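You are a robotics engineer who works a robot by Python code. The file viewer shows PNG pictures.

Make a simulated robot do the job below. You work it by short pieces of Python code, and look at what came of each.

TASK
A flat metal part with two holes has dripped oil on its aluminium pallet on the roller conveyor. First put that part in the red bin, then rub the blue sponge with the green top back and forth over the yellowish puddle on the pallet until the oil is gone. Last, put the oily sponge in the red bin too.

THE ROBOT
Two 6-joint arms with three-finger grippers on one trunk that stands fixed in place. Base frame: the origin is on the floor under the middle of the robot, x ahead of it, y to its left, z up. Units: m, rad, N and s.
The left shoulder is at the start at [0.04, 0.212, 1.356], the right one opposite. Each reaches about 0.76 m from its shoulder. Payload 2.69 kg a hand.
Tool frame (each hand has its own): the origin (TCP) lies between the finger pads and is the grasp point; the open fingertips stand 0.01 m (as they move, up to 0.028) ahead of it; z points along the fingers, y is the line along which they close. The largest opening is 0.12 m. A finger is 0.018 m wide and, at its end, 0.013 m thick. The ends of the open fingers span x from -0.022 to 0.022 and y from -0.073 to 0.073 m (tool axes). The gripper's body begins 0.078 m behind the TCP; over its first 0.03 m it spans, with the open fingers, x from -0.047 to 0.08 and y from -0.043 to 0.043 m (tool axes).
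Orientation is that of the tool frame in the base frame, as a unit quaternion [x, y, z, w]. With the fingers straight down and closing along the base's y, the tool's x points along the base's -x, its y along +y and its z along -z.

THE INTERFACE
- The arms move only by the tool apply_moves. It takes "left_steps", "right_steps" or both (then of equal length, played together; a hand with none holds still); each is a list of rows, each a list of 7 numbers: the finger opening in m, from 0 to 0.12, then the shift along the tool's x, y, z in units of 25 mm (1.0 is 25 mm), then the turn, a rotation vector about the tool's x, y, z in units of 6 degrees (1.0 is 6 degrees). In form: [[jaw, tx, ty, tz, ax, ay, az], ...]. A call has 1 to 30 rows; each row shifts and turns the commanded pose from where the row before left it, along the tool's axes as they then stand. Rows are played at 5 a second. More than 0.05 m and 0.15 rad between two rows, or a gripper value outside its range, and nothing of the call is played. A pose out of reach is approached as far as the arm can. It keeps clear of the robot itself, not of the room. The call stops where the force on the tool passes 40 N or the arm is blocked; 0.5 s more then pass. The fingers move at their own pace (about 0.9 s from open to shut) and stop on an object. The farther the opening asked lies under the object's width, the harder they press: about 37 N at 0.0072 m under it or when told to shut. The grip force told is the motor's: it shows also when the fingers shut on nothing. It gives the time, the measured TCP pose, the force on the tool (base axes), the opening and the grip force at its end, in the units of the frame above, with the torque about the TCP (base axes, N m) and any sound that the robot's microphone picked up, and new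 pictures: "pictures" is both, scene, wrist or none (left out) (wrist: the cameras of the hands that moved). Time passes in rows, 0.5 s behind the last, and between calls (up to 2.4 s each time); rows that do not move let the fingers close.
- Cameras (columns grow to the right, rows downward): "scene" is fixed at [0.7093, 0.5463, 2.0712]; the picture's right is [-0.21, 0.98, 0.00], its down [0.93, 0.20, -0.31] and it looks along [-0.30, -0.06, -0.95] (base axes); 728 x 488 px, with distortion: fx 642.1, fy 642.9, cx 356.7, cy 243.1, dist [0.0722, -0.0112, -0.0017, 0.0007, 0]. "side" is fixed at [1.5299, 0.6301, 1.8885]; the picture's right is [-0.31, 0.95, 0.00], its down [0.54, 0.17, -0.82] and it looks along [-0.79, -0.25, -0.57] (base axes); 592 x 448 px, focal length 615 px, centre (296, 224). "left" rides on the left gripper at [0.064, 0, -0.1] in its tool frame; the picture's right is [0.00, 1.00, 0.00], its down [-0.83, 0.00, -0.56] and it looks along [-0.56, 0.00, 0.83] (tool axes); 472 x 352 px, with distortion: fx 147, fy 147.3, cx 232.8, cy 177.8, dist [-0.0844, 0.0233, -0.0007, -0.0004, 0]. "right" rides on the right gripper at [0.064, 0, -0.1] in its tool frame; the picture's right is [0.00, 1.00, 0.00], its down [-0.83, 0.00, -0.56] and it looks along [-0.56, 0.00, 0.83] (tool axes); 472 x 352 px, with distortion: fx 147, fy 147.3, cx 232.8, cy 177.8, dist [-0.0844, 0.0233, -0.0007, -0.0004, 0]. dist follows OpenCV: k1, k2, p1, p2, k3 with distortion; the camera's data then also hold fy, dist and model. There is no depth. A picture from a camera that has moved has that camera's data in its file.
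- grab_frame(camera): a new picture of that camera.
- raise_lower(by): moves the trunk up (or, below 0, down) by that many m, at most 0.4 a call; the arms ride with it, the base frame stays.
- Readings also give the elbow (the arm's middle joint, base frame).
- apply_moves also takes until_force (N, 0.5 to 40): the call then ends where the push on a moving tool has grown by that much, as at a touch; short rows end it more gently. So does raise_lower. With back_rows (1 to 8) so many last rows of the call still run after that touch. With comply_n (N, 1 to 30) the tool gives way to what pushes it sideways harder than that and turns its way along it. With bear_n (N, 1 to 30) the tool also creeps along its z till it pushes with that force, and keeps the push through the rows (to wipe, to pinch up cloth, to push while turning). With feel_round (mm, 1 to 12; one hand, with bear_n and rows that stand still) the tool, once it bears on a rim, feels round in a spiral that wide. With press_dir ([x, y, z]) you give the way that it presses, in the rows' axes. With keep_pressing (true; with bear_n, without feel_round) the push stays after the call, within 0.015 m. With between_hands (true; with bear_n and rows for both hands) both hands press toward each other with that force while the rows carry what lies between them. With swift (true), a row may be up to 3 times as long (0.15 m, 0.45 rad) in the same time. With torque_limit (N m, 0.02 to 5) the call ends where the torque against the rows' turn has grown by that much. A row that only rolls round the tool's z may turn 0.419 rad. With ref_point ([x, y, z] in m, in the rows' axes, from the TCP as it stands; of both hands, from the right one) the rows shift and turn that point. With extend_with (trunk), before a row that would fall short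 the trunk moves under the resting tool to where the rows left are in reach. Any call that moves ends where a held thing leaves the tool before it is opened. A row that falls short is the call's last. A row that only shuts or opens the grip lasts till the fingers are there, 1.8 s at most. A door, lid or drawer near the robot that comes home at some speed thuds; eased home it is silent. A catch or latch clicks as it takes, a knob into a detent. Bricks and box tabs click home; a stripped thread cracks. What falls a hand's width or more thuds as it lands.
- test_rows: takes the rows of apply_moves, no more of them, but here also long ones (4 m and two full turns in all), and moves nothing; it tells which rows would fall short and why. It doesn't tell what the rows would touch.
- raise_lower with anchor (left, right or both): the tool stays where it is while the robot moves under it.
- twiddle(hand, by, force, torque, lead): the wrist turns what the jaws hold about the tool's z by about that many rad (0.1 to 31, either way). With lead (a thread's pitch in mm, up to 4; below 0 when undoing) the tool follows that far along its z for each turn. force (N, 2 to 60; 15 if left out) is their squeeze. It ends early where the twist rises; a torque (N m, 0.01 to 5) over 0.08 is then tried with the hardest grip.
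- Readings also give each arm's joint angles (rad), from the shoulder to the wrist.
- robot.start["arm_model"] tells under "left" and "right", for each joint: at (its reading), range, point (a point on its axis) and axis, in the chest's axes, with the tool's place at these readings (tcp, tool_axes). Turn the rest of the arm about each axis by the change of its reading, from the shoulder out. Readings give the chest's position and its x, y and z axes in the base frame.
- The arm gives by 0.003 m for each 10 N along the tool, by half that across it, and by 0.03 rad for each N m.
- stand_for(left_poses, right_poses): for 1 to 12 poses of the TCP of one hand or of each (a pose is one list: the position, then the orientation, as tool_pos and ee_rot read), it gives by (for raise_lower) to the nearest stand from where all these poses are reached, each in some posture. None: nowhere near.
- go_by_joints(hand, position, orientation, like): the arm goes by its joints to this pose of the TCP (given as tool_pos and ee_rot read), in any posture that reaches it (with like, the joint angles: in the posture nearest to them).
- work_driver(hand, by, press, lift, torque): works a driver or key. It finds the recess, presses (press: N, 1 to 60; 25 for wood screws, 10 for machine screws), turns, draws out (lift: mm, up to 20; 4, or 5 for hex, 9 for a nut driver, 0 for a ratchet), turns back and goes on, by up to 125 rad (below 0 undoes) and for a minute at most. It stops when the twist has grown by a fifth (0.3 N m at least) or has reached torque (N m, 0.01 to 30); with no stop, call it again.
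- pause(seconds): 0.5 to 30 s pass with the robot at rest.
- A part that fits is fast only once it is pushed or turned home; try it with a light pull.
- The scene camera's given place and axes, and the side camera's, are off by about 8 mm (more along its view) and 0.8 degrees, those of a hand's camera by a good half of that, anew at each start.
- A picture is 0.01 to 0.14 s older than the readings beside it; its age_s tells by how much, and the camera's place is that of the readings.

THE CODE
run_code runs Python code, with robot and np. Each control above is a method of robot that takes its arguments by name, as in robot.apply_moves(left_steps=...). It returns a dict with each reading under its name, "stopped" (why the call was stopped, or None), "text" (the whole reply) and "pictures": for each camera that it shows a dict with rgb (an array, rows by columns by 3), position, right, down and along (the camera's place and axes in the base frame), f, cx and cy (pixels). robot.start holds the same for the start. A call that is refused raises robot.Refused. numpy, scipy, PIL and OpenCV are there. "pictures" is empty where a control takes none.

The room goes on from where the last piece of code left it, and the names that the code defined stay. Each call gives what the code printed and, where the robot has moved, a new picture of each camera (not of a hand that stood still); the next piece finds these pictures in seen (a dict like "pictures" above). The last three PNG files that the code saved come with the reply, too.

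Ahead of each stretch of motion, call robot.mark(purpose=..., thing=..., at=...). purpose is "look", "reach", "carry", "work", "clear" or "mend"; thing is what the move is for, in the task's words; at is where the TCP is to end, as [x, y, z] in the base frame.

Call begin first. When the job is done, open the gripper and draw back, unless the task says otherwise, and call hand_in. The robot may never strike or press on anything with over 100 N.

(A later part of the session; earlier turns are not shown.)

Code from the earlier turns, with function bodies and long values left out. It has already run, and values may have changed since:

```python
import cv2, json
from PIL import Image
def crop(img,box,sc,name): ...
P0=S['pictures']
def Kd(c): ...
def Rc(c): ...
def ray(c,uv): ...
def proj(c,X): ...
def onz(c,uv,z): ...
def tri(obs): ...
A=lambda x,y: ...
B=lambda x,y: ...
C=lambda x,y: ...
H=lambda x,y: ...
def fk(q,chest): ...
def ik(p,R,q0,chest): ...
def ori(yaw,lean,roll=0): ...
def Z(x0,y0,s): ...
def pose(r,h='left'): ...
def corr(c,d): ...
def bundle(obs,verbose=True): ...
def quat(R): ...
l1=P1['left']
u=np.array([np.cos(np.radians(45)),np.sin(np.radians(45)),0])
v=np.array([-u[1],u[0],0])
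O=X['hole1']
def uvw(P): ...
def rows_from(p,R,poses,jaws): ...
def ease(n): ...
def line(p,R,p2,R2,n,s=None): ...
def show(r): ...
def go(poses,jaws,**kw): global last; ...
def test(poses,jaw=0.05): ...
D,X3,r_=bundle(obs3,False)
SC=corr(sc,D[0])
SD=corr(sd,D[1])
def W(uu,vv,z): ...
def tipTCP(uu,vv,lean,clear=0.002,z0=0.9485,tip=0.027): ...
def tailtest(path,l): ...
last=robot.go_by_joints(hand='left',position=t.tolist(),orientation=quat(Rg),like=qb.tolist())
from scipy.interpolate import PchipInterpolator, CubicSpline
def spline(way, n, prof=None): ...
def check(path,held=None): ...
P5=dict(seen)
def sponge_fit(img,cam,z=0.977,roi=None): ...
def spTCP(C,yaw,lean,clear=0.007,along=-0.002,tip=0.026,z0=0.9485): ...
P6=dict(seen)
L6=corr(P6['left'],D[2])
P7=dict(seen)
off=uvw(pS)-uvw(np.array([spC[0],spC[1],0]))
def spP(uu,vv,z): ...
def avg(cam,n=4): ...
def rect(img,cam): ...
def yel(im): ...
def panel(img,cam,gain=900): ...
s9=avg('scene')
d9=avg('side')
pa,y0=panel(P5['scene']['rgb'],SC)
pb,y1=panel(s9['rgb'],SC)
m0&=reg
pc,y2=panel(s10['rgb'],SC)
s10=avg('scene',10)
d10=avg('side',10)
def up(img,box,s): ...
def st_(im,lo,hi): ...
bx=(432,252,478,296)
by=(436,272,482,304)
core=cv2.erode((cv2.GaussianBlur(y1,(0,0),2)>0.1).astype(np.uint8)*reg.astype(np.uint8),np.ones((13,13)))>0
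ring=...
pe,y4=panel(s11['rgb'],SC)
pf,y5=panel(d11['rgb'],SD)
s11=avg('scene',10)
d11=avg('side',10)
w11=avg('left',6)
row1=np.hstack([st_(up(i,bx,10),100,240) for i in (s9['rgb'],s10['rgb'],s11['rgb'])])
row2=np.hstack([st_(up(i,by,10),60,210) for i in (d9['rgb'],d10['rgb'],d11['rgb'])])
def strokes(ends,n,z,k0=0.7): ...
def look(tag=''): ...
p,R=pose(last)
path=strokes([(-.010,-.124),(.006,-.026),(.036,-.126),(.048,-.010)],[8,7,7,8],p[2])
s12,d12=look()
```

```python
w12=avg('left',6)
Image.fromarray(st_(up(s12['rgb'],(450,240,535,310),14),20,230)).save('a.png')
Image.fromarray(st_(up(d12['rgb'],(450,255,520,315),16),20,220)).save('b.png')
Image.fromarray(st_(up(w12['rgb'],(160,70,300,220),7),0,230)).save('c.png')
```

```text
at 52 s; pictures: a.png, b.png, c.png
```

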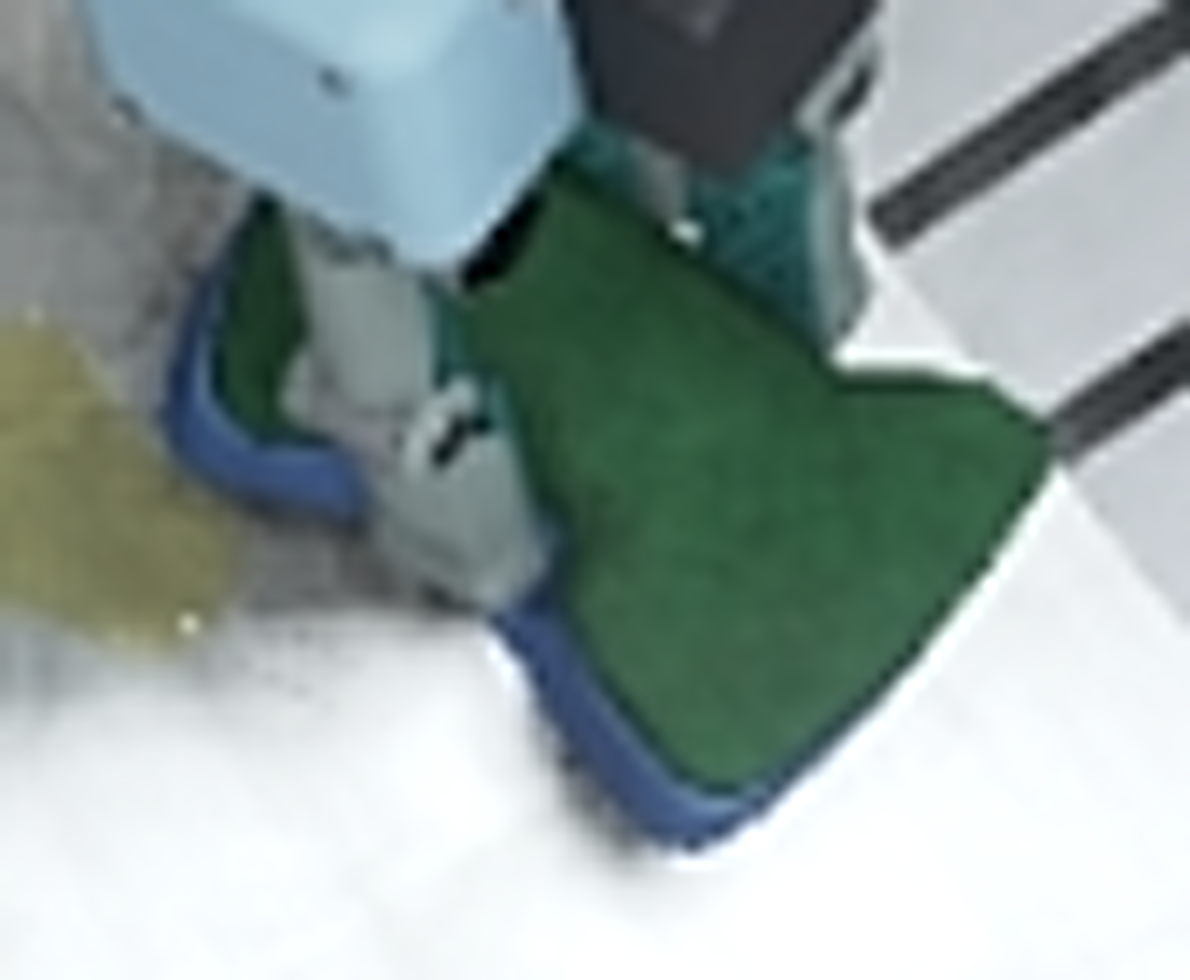

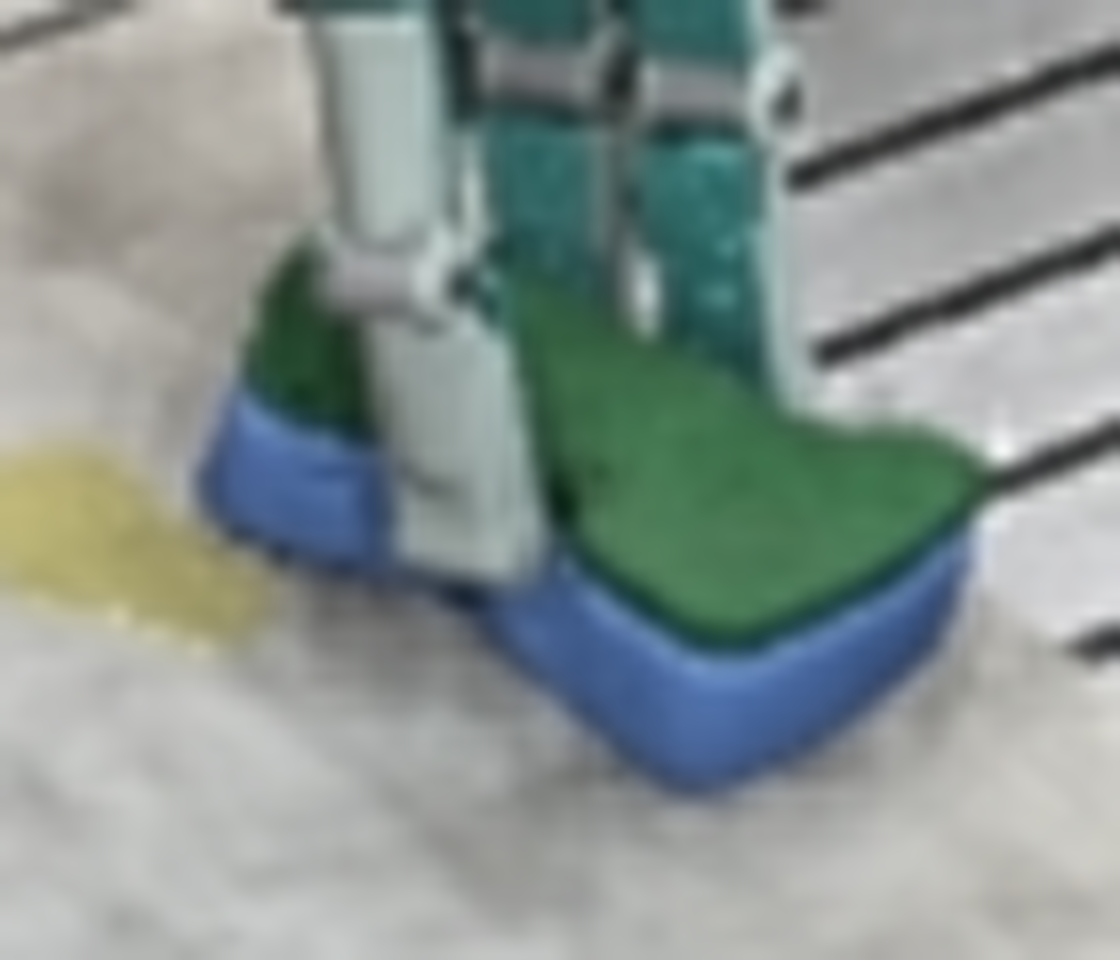

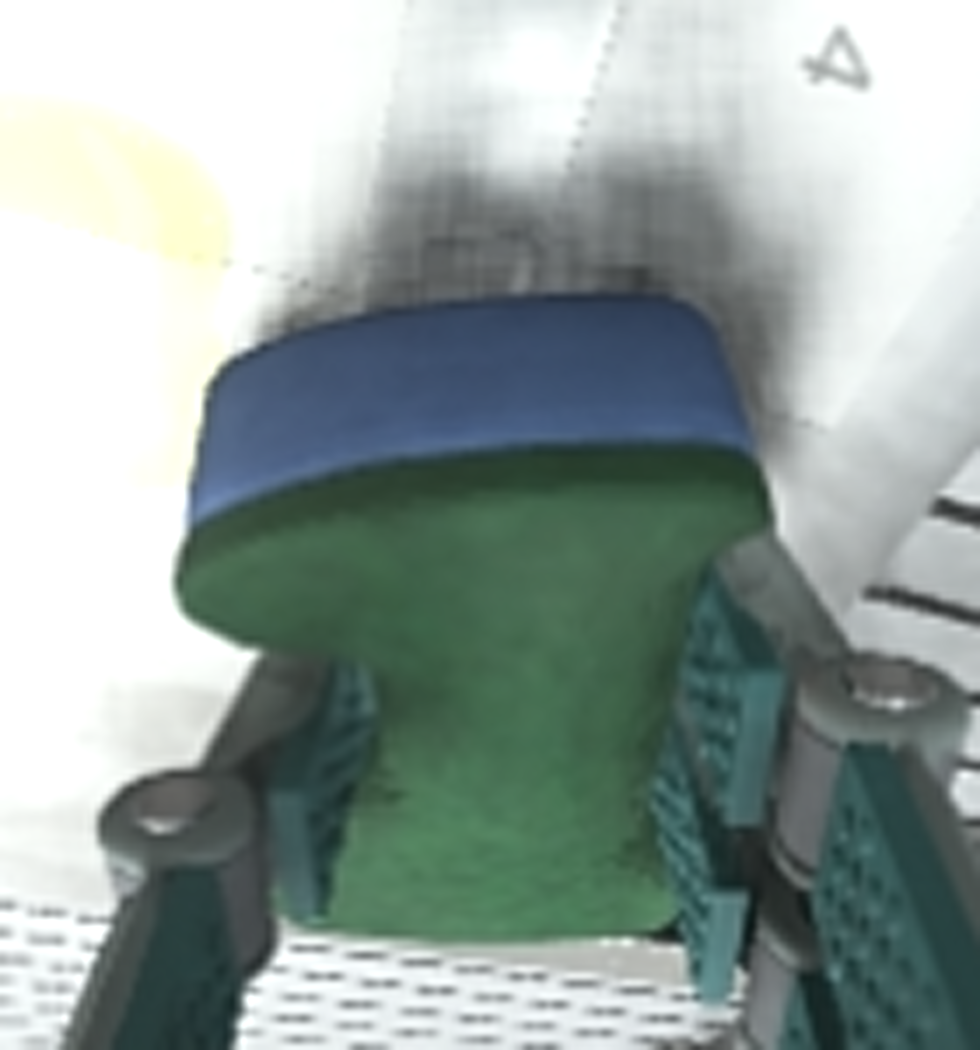

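```python
a,b,c=Z(450,240,14),Z(450,255,16),Z(160,70,7);W12=corr(w12,D[2])
for n,ob in {'far L top':[(SC,a(725,785)),(SD,b(725,635))],'far R top':[(SC,a(1050,432)),(SD,b(985,472))],'far L bottom':[(SC,a(685,852)),(SD,b(695,795))],
 'near L bottom':[(SC,a(172,440)),(SD,b(205,510)),(W12,c(212,375))],'near L top':[(SC,a(228,400)),(SD,b(255,375)),(W12,c(185,590))],
 'single tip outer':[(SC,a(495,605)),(SD,b(505,582))]}.items():
    Xp,e=tri(ob);print(n,uvw(Xp),e)
p,R=pose(last);print('tip expected',uvw(p+R@[-.009,-.032,.0277]),'lowest',uvw(p+R@[.022,.019,.0277]))
print('pin',tri([(SC,(427,366)),(SD,(438,335))]))
```

```text
far L top [ 0.0985 -0.031   0.9776] [0.0001, 0.0001]
far R top [0.085  0.0312 0.9727] [0.0001, 0.0001]
far L bottom [ 0.1005 -0.0315  0.9498] [0.0, 0.0]
near L bottom [ 0.0229 -0.0525  0.9517] [0.0005, 0.0014, 0.0019]
near L top [ 0.0268 -0.0512  0.9802] [0.0014, 0.0024, 0.0037]
single tip outer [ 0.0632 -0.0356  0.9619] [0.0002, 0.0002]
tip expected [ 0.0645 -0.0384  0.9634] lowest [0.0221 0.0021 0.9521]
pin (array([0.5461, 0.6337, 0.9516]), [0.0005, 0.0005])
at 52 s; pictures: none, as the robot has not moved
```

```python
p,R=pose(last)
path=strokes([(.019,-.112),(.019,-.027),(.016,-.110),(.022,-.027),(.022,-.110),(.022,-.008)],[6,5,4,5,4,6],p[2],k0=0.5);test(path,.024)
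robot.mark(purpose="work",thing="yellowish puddle on the pallet",at=path[-1][0].tolist())
r13=go(path,[.032,.028]+[.024]*28,bear_n=14,press_dir=(R.T@np.array([0,0,-1.])).tolist());print(uvw(pose(last)[0]))
s13,d13=look()
Image.fromarray(st_(up(d13['rgb'],(440,248,510,308),16),20,220)).save('b.png')
```

```text
every row is in reach
{'stopped': None, 'clock': 58.5, 'left_tool_pos': [0.3312, 0.6888, 0.9847], 'left_ee_rot': [-0.506, 0.843, 0.092, 0.159], 'left_force': [4.8, -3.3, 12.9], 'left_torque': [-0.06, -0.2, -0.07], 'left_gripper_width': 0.0268, 'left_gripper_force': 16.5, 'left_joint angles': [0.365, 1.302, 0.0, 1.101, 0.967, -1.473, 0.607], 'chest position': [-0.0009, -0.0034, 1.2124]}
["left joints allow a turn about the tool's z of: [3.491, -2.269]"]
[ 0.0093 -0.0114  0.9847]
area 0.737527114967462 yellow 0.14019561 0.190757
at 58 s; pictures: scene, left, side, a.png, b.png
```

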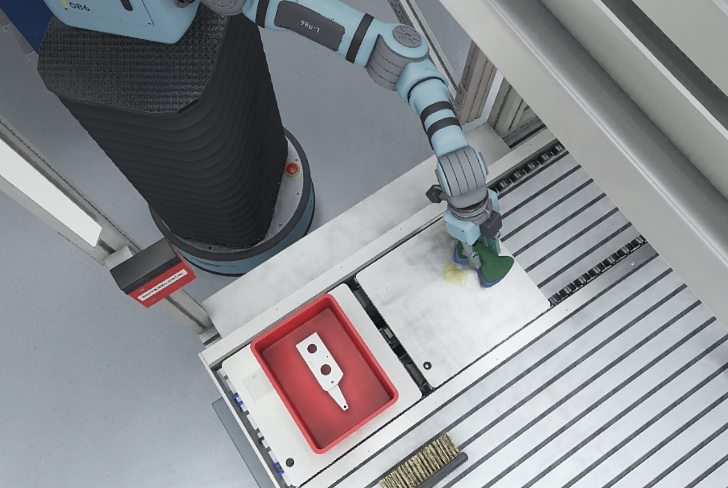

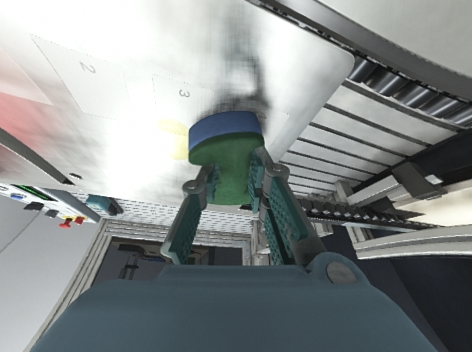

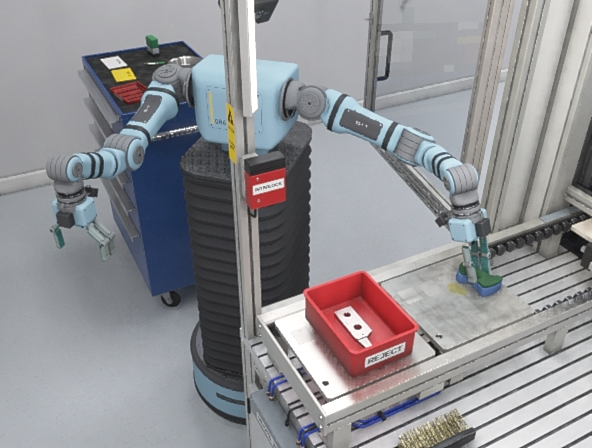

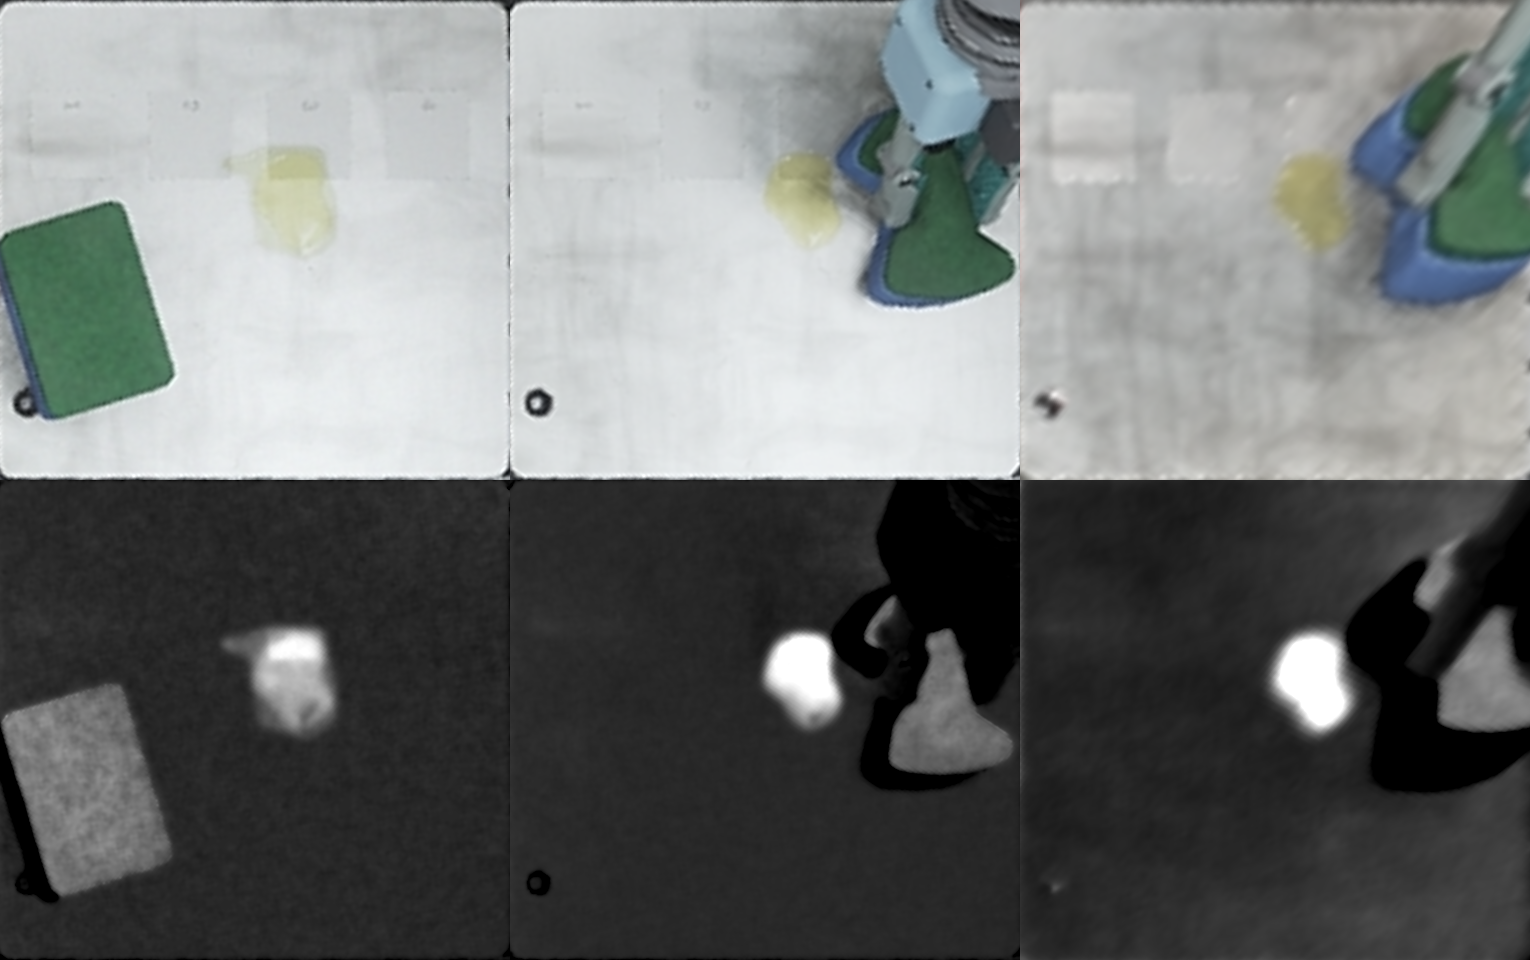

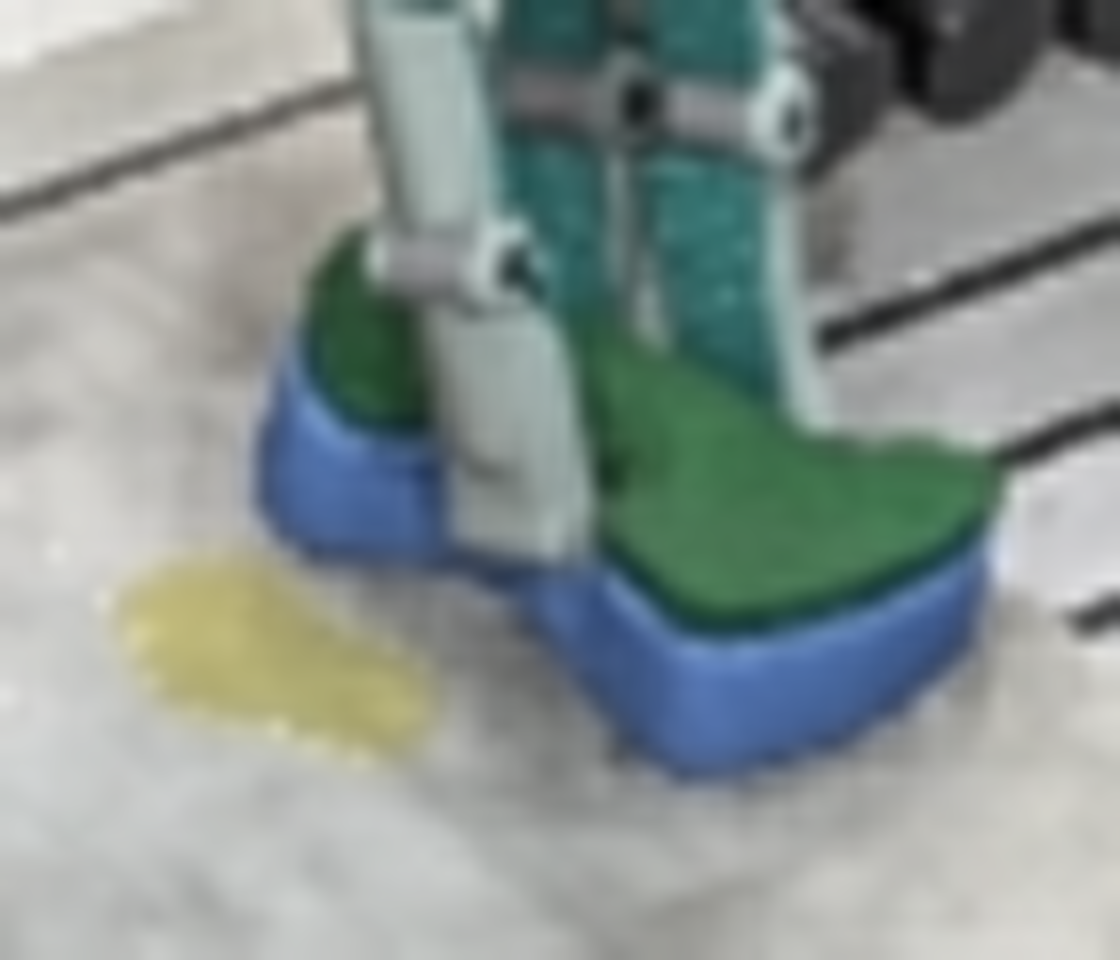

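```python
p,R=pose(last)
path=strokes([(-.017,-.115),(.056,-.021),(-.018,-.116),(.056,-.021),(-.018,-.116),(.050,-.012)],[5,5,5,5,5,5],p[2],k0=0.7);check([path[i] for i in (4,9,29)]);test(path,.05)
robot.mark(purpose="work",thing="yellowish puddle on the pallet",at=path[-1][0].tolist())
r14=go(path,[.036,.044]+[.050]*28,bear_n=3.5,press_dir=(R.T@np.array([0,0,-1.])).tolist());print(uvw(pose(last)[0]))
s14,d14=look()
Image.fromarray(st_(up(d14['rgb'],(445,252,520,315),15),20,220)).save('b.png')
```

```text
[-0.029 -0.118  0.985] step 0.113 0.00 [ 0.45  1.11  1.48  0.77 -1.75  0.9 ] err 0.0000 elbz 1.11 il 0.292 
[ 0.044 -0.024  0.985] step 0.119 0.00 [ 0.85  1.07  0.76  0.53 -1.52  0.34] err 0.0000 elbz 1.14 il 0.385 
[ 0.038 -0.015  0.985] step 0.011 0.00 [ 0.77  1.12  0.82  0.61 -1.52  0.37] err 0.0000 elbz 1.14 il 0.395 
every row is in reach
{'stopped': None, 'clock': 65.0, 'left_tool_pos': [0.3537, 0.7096, 0.9866], 'left_ee_rot': [-0.506, 0.845, 0.088, 0.152], 'left_force': [0.0, -1.6, 4.2], 'left_torque': [0.03, 0.02, -0.01], 'left_gripper_width': 0.0518, 'left_gripper_force': 5.3, 'left_joint angles': [0.794, 1.114, 0.0, 0.799, 0.599, -1.539, 0.349], 'chest position': [-0.0005, -0.0003, 1.2124]}
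["left joints allow a turn about the tool's z of: [3.316, -2.618]"]
[ 0.0399 -0.0126  0.9866]
area 0.7360809833694866 yellow 0.14856201 0.18213342
at 65 s; pictures: scene, left, side, a.png, b.png
```

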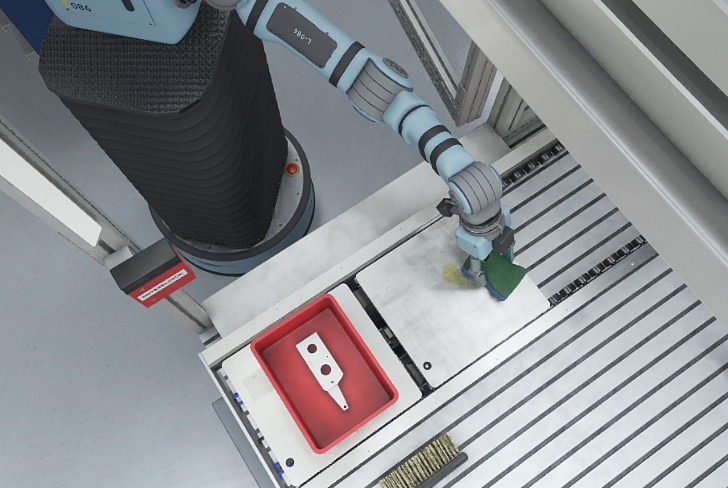

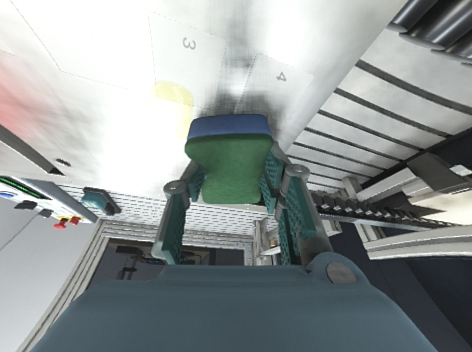

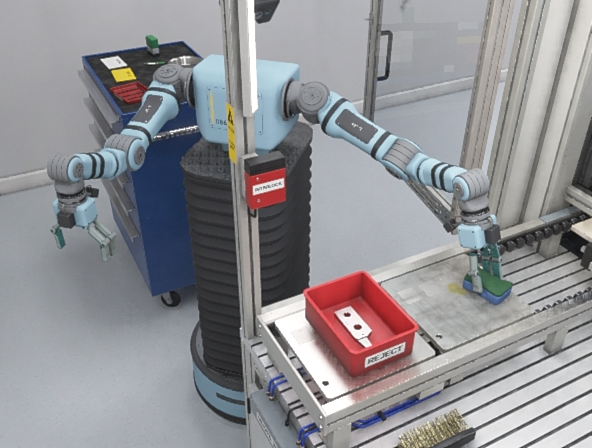

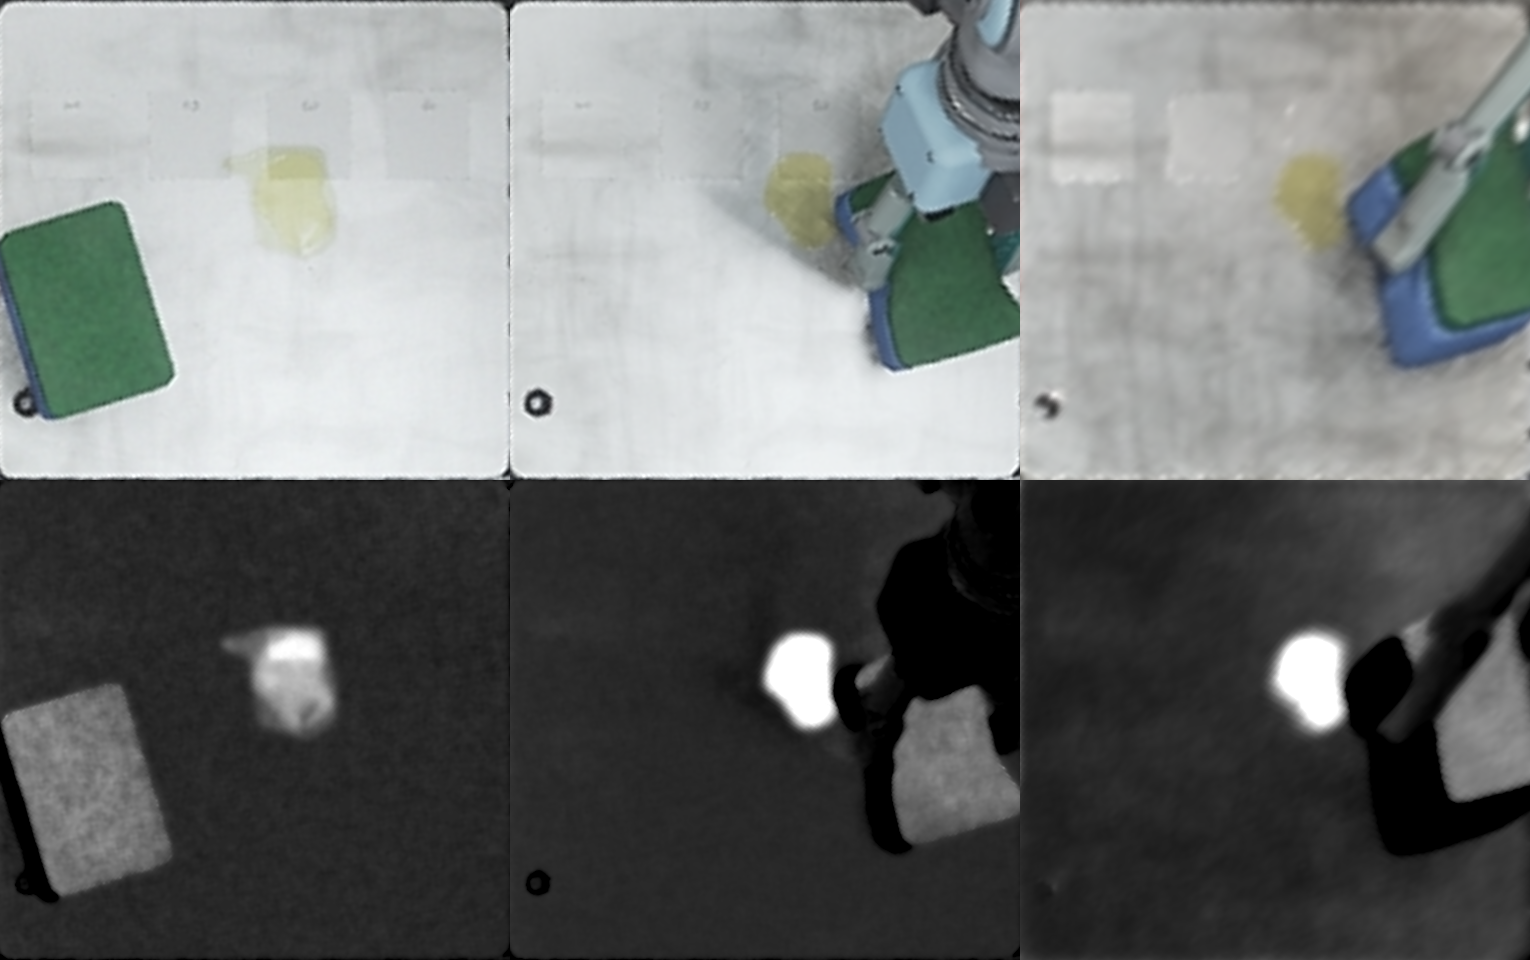

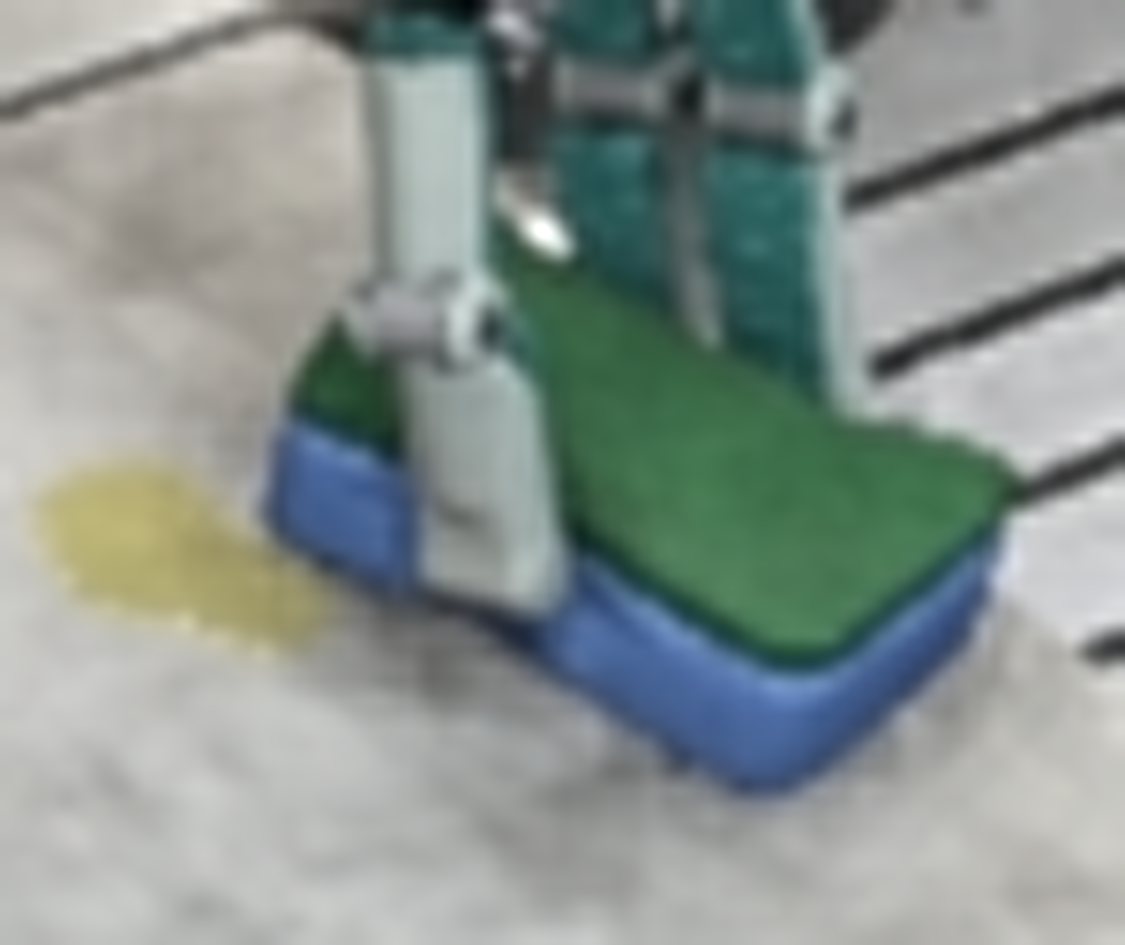

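```python
def curve(pts_,n,z,k0=0.7):
    # pts_: sponge-centre (u,v) points of one stroke
    Y=np.array(pts_);d=np.r_[0,np.cumsum(np.linalg.norm(np.diff(Y,axis=0),axis=1))];f=CubicSpline(d,Y)
    t=np.arange(1,n+1)/n;s_=k0*t+(1-k0)*(1-np.cos(np.pi*t))/2
    return [(spP(a_,b_,z),R) for a_,b_ in f(s_*d[-1])]
p,R=pose(last);g=uvw(p)-off
path=curve([(g[0],g[1]),(.022,-.07),(.022,-.178)],9,p[2])+curve([(.022,-.178),(.018,-.07),(.042,.014)],10,p[2])+curve([(.042,.014),(.020,-.07),(.022,-.178)],11,p[2])
check([path[i] for i in (3,8,13,15,16,17,18,29)]);test(path,.04)
```

```text
[ 0.008 -0.082  0.987] step 0.076 0.00 [ 0.6   1.09  1.2   0.69 -1.69  0.66] err 0.0000 elbz 1.12 il 0.335 
[ 0.01  -0.181  0.987] step 0.100 0.00 [ 0.84  0.78  1.16  0.33 -1.82  0.66] err 0.0000 elbz 1.09 il 0.239 
[ 0.005 -0.083  0.987] step 0.098 0.00 [ 0.58  1.1   1.22  0.71 -1.7   0.68] err 0.0000 elbz 1.12 il 0.333 
[ 0.013 -0.04   0.987] step 0.044 0.00 [ 0.53  1.19  1.12  0.8  -1.6   0.6 ] err 0.0000 elbz 1.13 il 0.377 
[ 0.018 -0.021  0.987] step 0.020 0.00 [ 0.55  1.21  1.03  0.81 -1.56  0.53] err 0.0000 elbz 1.14 il 0.397 
[ 0.025 -0.004  0.987] step 0.018 0.00 [ 0.6   1.21  0.94  0.78 -1.54  0.45] err 0.0000 elbz 1.14 il 0.412 
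[0.03  0.011 0.987] step 0.015 0.00 [ 0.68  1.19  0.83  0.73 -1.51  0.36] err 0.0000 elbz 1.15 il 0.420 
[ 0.01  -0.181  0.987] step 0.193 0.00 [ 0.84  0.78  1.16  0.33 -1.82  0.66] err 0.0000 elbz 1.09 il 0.239 
every row is in reach
at 65 s; pictures: scene, side
```

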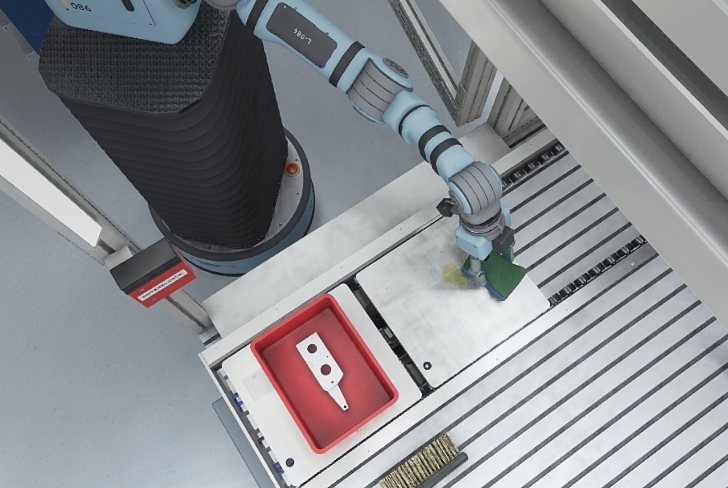

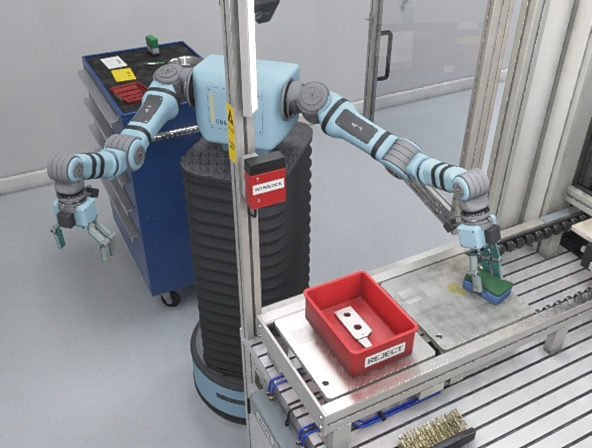

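```python
robot.mark(purpose="work",thing="yellowish puddle on the pallet",at=path[-1][0].tolist())
r15=go(path,0.040,bear_n=6,press_dir=(R.T@np.array([0,0,-1.])).tolist());print(uvw(pose(last)[0]))
s15,d15=look()
```

```text
{'stopped': None, 'clock': 71.5, 'left_tool_pos': [0.451, 0.5707, 0.9844], 'left_ee_rot': [-0.506, 0.843, 0.096, 0.153], 'left_force': [-1.9, 1.0, 7.0], 'left_torque': [0.11, 0.09, 0.04], 'left_gripper_width': 0.0417, 'left_gripper_force': 8.5, 'left_joint angles': [0.833, 0.778, 0.0, 1.166, 0.312, -1.813, 0.661], 'chest position': [-0.0005, 0.0001, 1.2116]}
["left joints allow a turn about the tool's z of: [3.665, -2.269]"]
[ 0.0105 -0.1797  0.9844]
area 0.6772716317184864 yellow 0.07623856 0.18873477
at 71 s; pictures: scene, left, side, a.png
```

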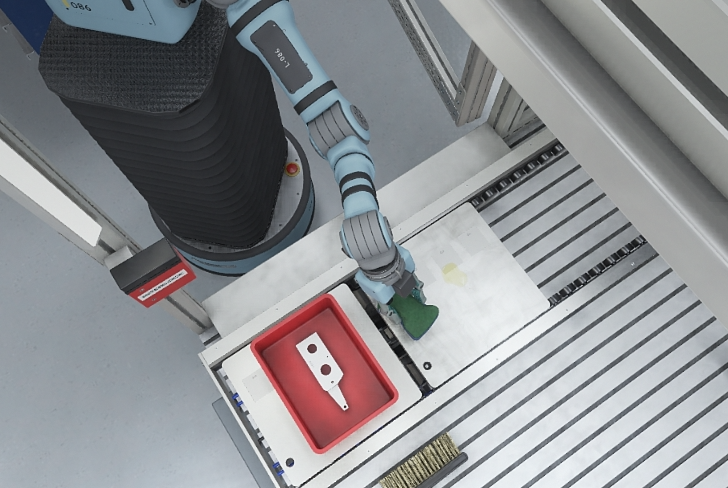

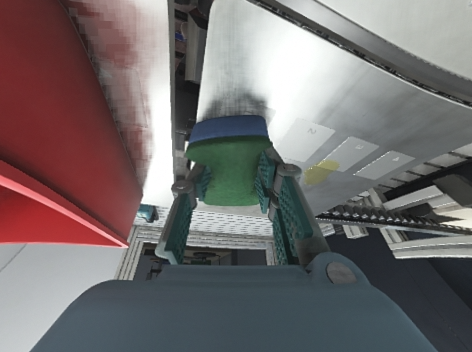

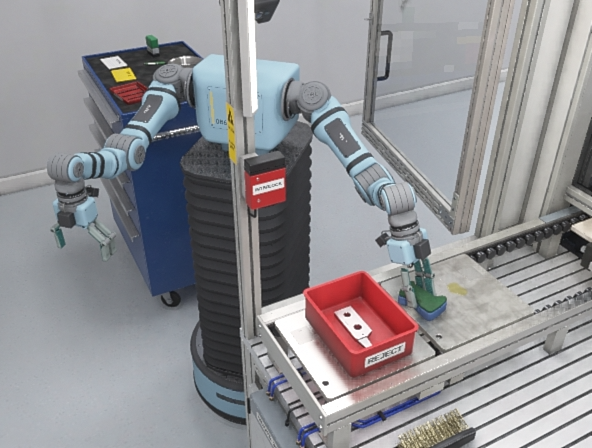

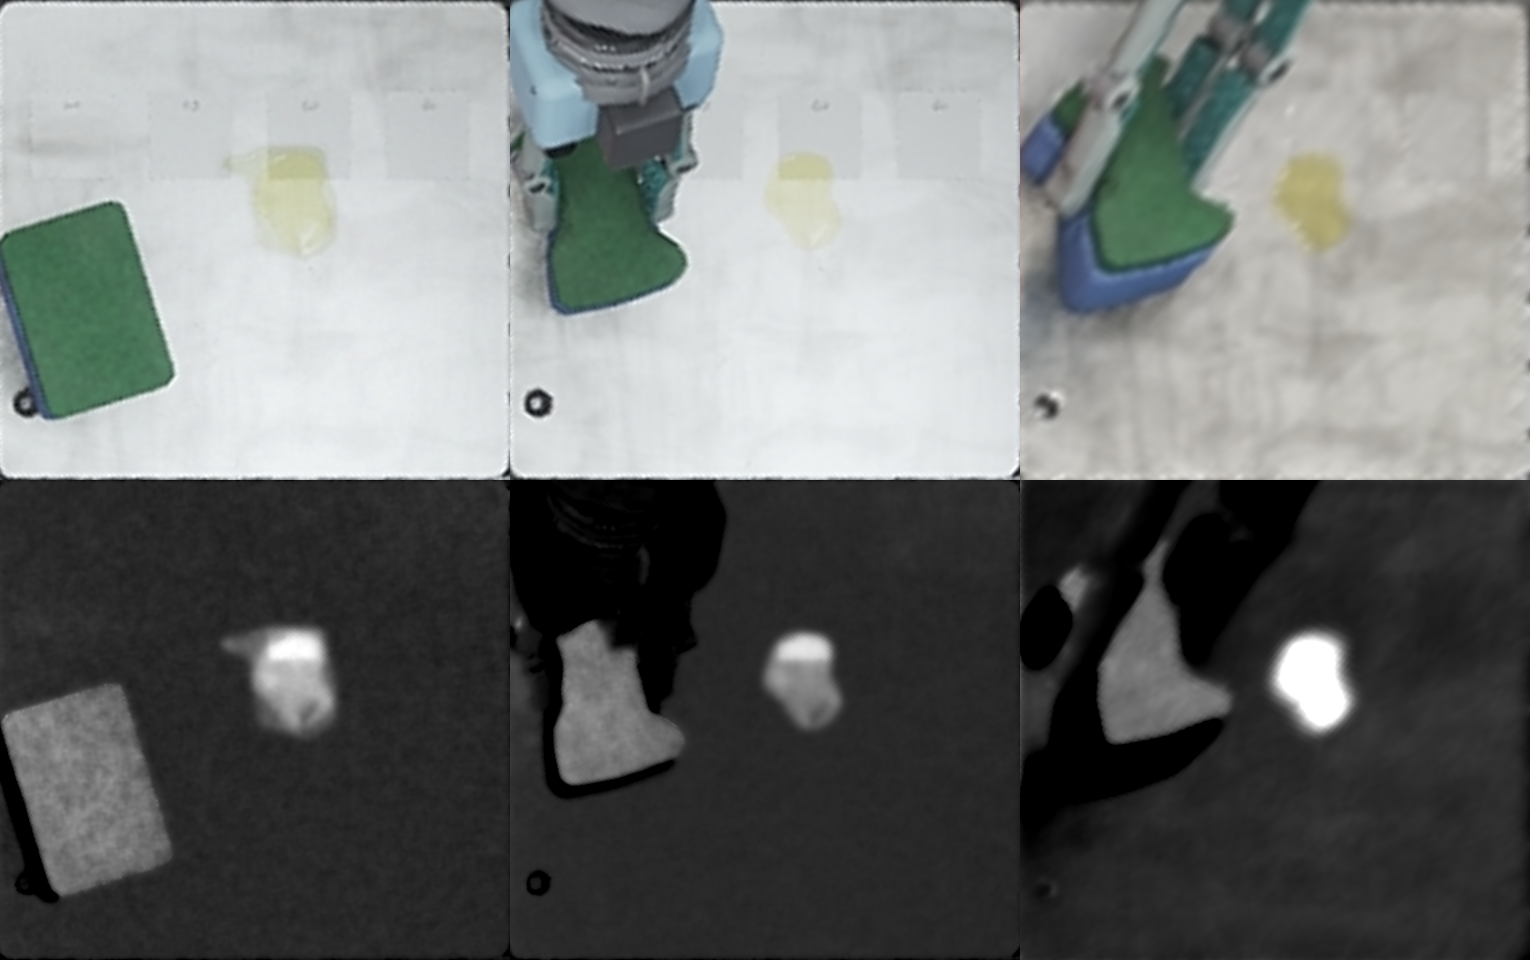

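```python
p,R=pose(last)
t=p+0.004*v;t[2]=0.992
robot.mark(purpose="mend",thing="blue sponge with the green top",at=t.tolist())
r16=go([(p+[0,0,.001],R),(p+[0,0,.002],R),((p+t)/2+[0,0,.001],R),(t,R)],[.06,.078,.078,.078])
w16=avg('left',3);s16=avg('scene',3)
print(sponge_fit(w16['rgb'].astype(np.uint8),corr(w16,D[2]),0.982,roi=(170,110,300,215)))
crop(w16['rgb'].astype(np.uint8),(150,80,320,230),6,'a.png')
```

```text
{'stopped': None, 'clock': 73.0, 'left_tool_pos': [0.4514, 0.5717, 0.9884], 'left_ee_rot': [-0.507, 0.843, 0.092, 0.155], 'left_force': [-0.1, 0.2, 0.4], 'left_torque': [0.0, 0.03, -0.01], 'left_gripper_width': 0.0778, 'left_gripper_force': 0.0, 'left_joint angles': [0.834, 0.792, 0.0, 1.176, 0.333, -1.82, 0.665], 'chest position': [-0.0003, 0.0007, 1.2123]}
["left joints allow a turn about the tool's z of: [3.665, -2.269]"]
((458.2837219238281, 583.9760131835938), (90.46670532226562, 61.4908561706543), 62.43075180053711)
at 73 s; pictures: scene, left, side, a.png
```

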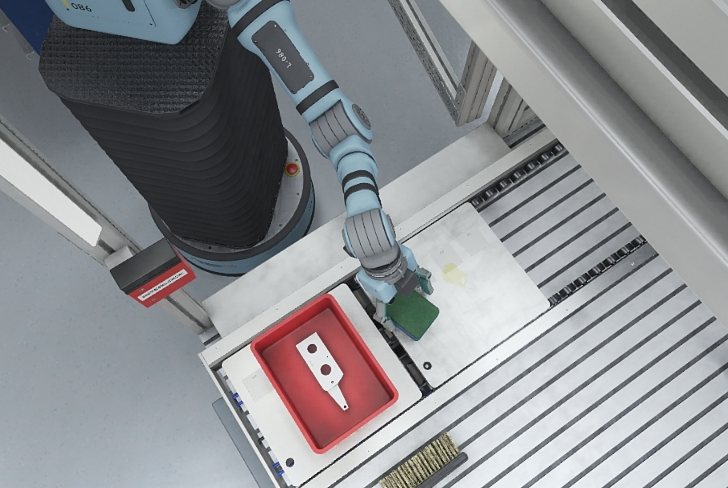

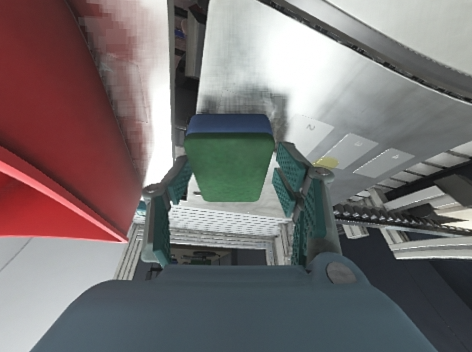

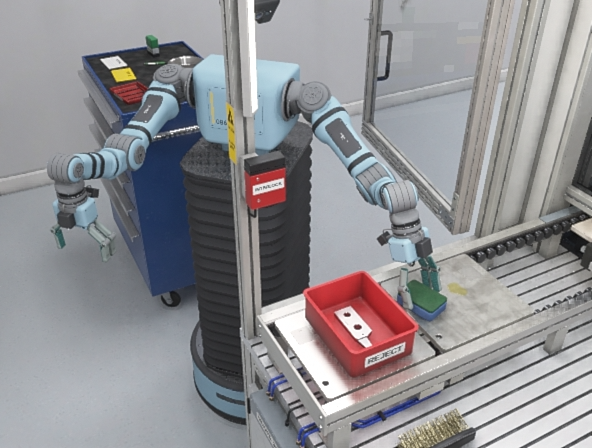

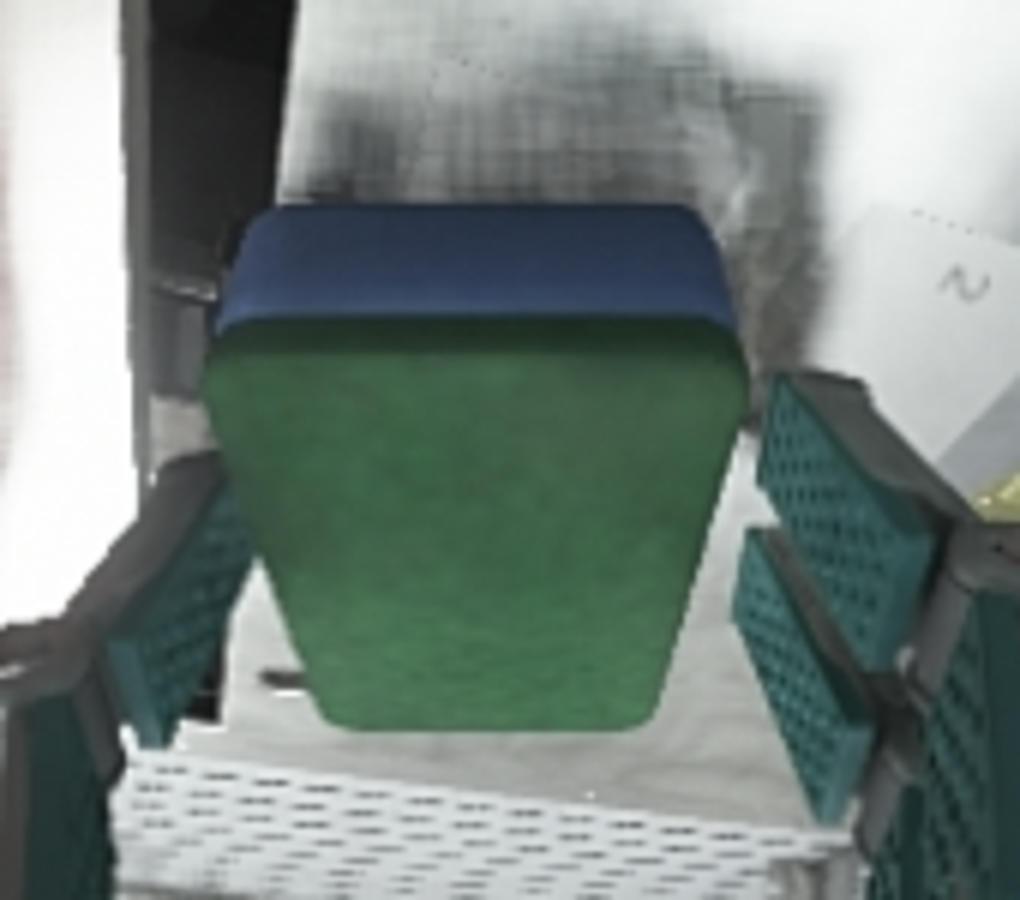

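```python
s16=avg('scene',12);d16=avg('side',12)
def zoomrect(img,cam,sc_=5):
    us=np.arange(-0.025,0.07,0.0005/sc_*2);vs=np.arange(-0.12,-0.03,0.0005/sc_*2)
    UU,VV=np.meshgrid(us,vs,indexing='ij');Pw=O[None,None]+UU[...,None]*u+VV[...,None]*v;Pw[...,2]=0.9485
    uv=proj(cam,Pw.reshape(-1,3)).reshape(UU.shape+(2,)).astype(np.float32)
    return cv2.remap(img.astype(np.float32),uv[...,0],uv[...,1],cv2.INTER_CUBIC)
s0=(P0['scene']['rgb'].astype(float)+P5['scene']['rgb'])/2;d0=(P0['side']['rgb'].astype(float)+P5['side']['rgb'])/2
r1_=np.hstack([st_(zoomrect(l1['rgb'],corr(l1,D[2])),140,255),st_(zoomrect(s0,SC),140,240),st_(zoomrect(s16['rgb'],SC),140,240)])
r2_=np.hstack([st_(zoomrect(P6['left']['rgb'],L6),60,220),st_(zoomrect(d0,SD),80,220),st_(zoomrect(d16['rgb'],SD),80,220)])
Image.fromarray(np.vstack([r1_,r2_])).save('a.png')
for nm,img,cam in [('s0',s0,SC),('s16',s16['rgb'],SC),('d0',d0,SD),('d16',d16['rgb'],SD)]:
    im=rect(img,cam);print(nm,im[core].mean(0),im[ring].mean(0))
```

```text
s0 [201.3914 204.9293 171.1159] [213.1738 216.9366 217.9989]
s16 [210.4041 212.4679 188.1959] [198.6157 204.0461 205.2724]
d0 [160.5672 158.1886 115.6047] [186.7568 184.8844 179.879 ]
d16 [177.564  170.9317 121.0124] [159.3333 166.3241 162.2795]
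at 73 s; pictures: a.png
```

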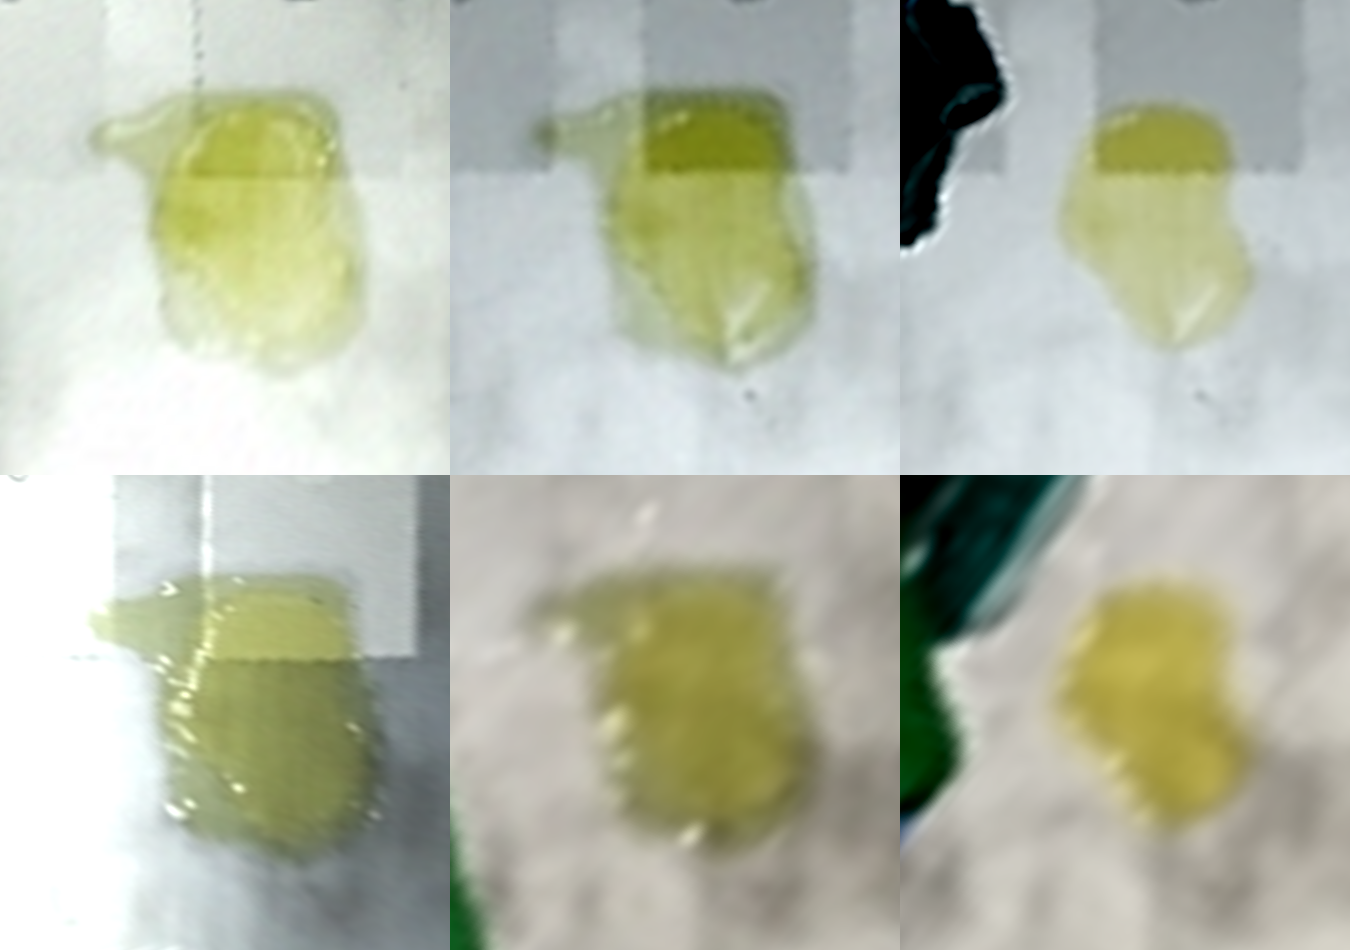

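```python
spC=np.array([0.4583,0.584,0]);spY=62.2;Rs=ori(spY,21)
Ps=spTCP(spC,spY,21,clear=0.0105);print(Ps)
p,R=pose(last)
r=go(line(p,R,Ps,Rs,2),[.076,.072])
p,R=pose(last);r17=go([(p,R)],0.010)
crop(robot.grab_frame(camera='side')['pictures']['side']['rgb'],(380,245,470,335),10,'b.png')
```

```text
[0.453  0.574  0.9912]
{'stopped': None, 'clock': 73.7, 'left_tool_pos': [0.4516, 0.5761, 0.9911], 'left_ee_rot': [-0.507, 0.842, 0.096, 0.156], 'left_force': [0.0, 1.2, 0.2], 'left_torque': [0.0, -0.02, 0.0], 'left_gripper_width': 0.0722, 'left_gripper_force': 0.1, 'left_joint angles': [0.852, 0.787, 0.0, 1.161, 0.312, -1.819, 0.649], 'chest position': [-0.0002, 0.0006, 1.2123]}
["left joints allow a turn about the tool's z of: [3.665, -2.269]"]
{'stopped': None, 'clock': 76.0, 'left_tool_pos': [0.4505, 0.5748, 0.9971], 'left_ee_rot': [-0.507, 0.842, 0.097, 0.157], 'left_force': [-1.0, 1.2, 9.1], 'left_torque': [0.11, 0.0, -0.02], 'left_gripper_width': 0.017, 'left_gripper_force': 25.6, 'left_joint angles': [0.855, 0.789, 0.0, 1.166, 0.311, -1.826, 0.651], 'chest position': [-0.0004, -0.0015, 1.213]}
["left joints allow a turn about the tool's z of: [3.665, -2.269]"]
at 77 s; pictures: scene, left, side, b.png
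```

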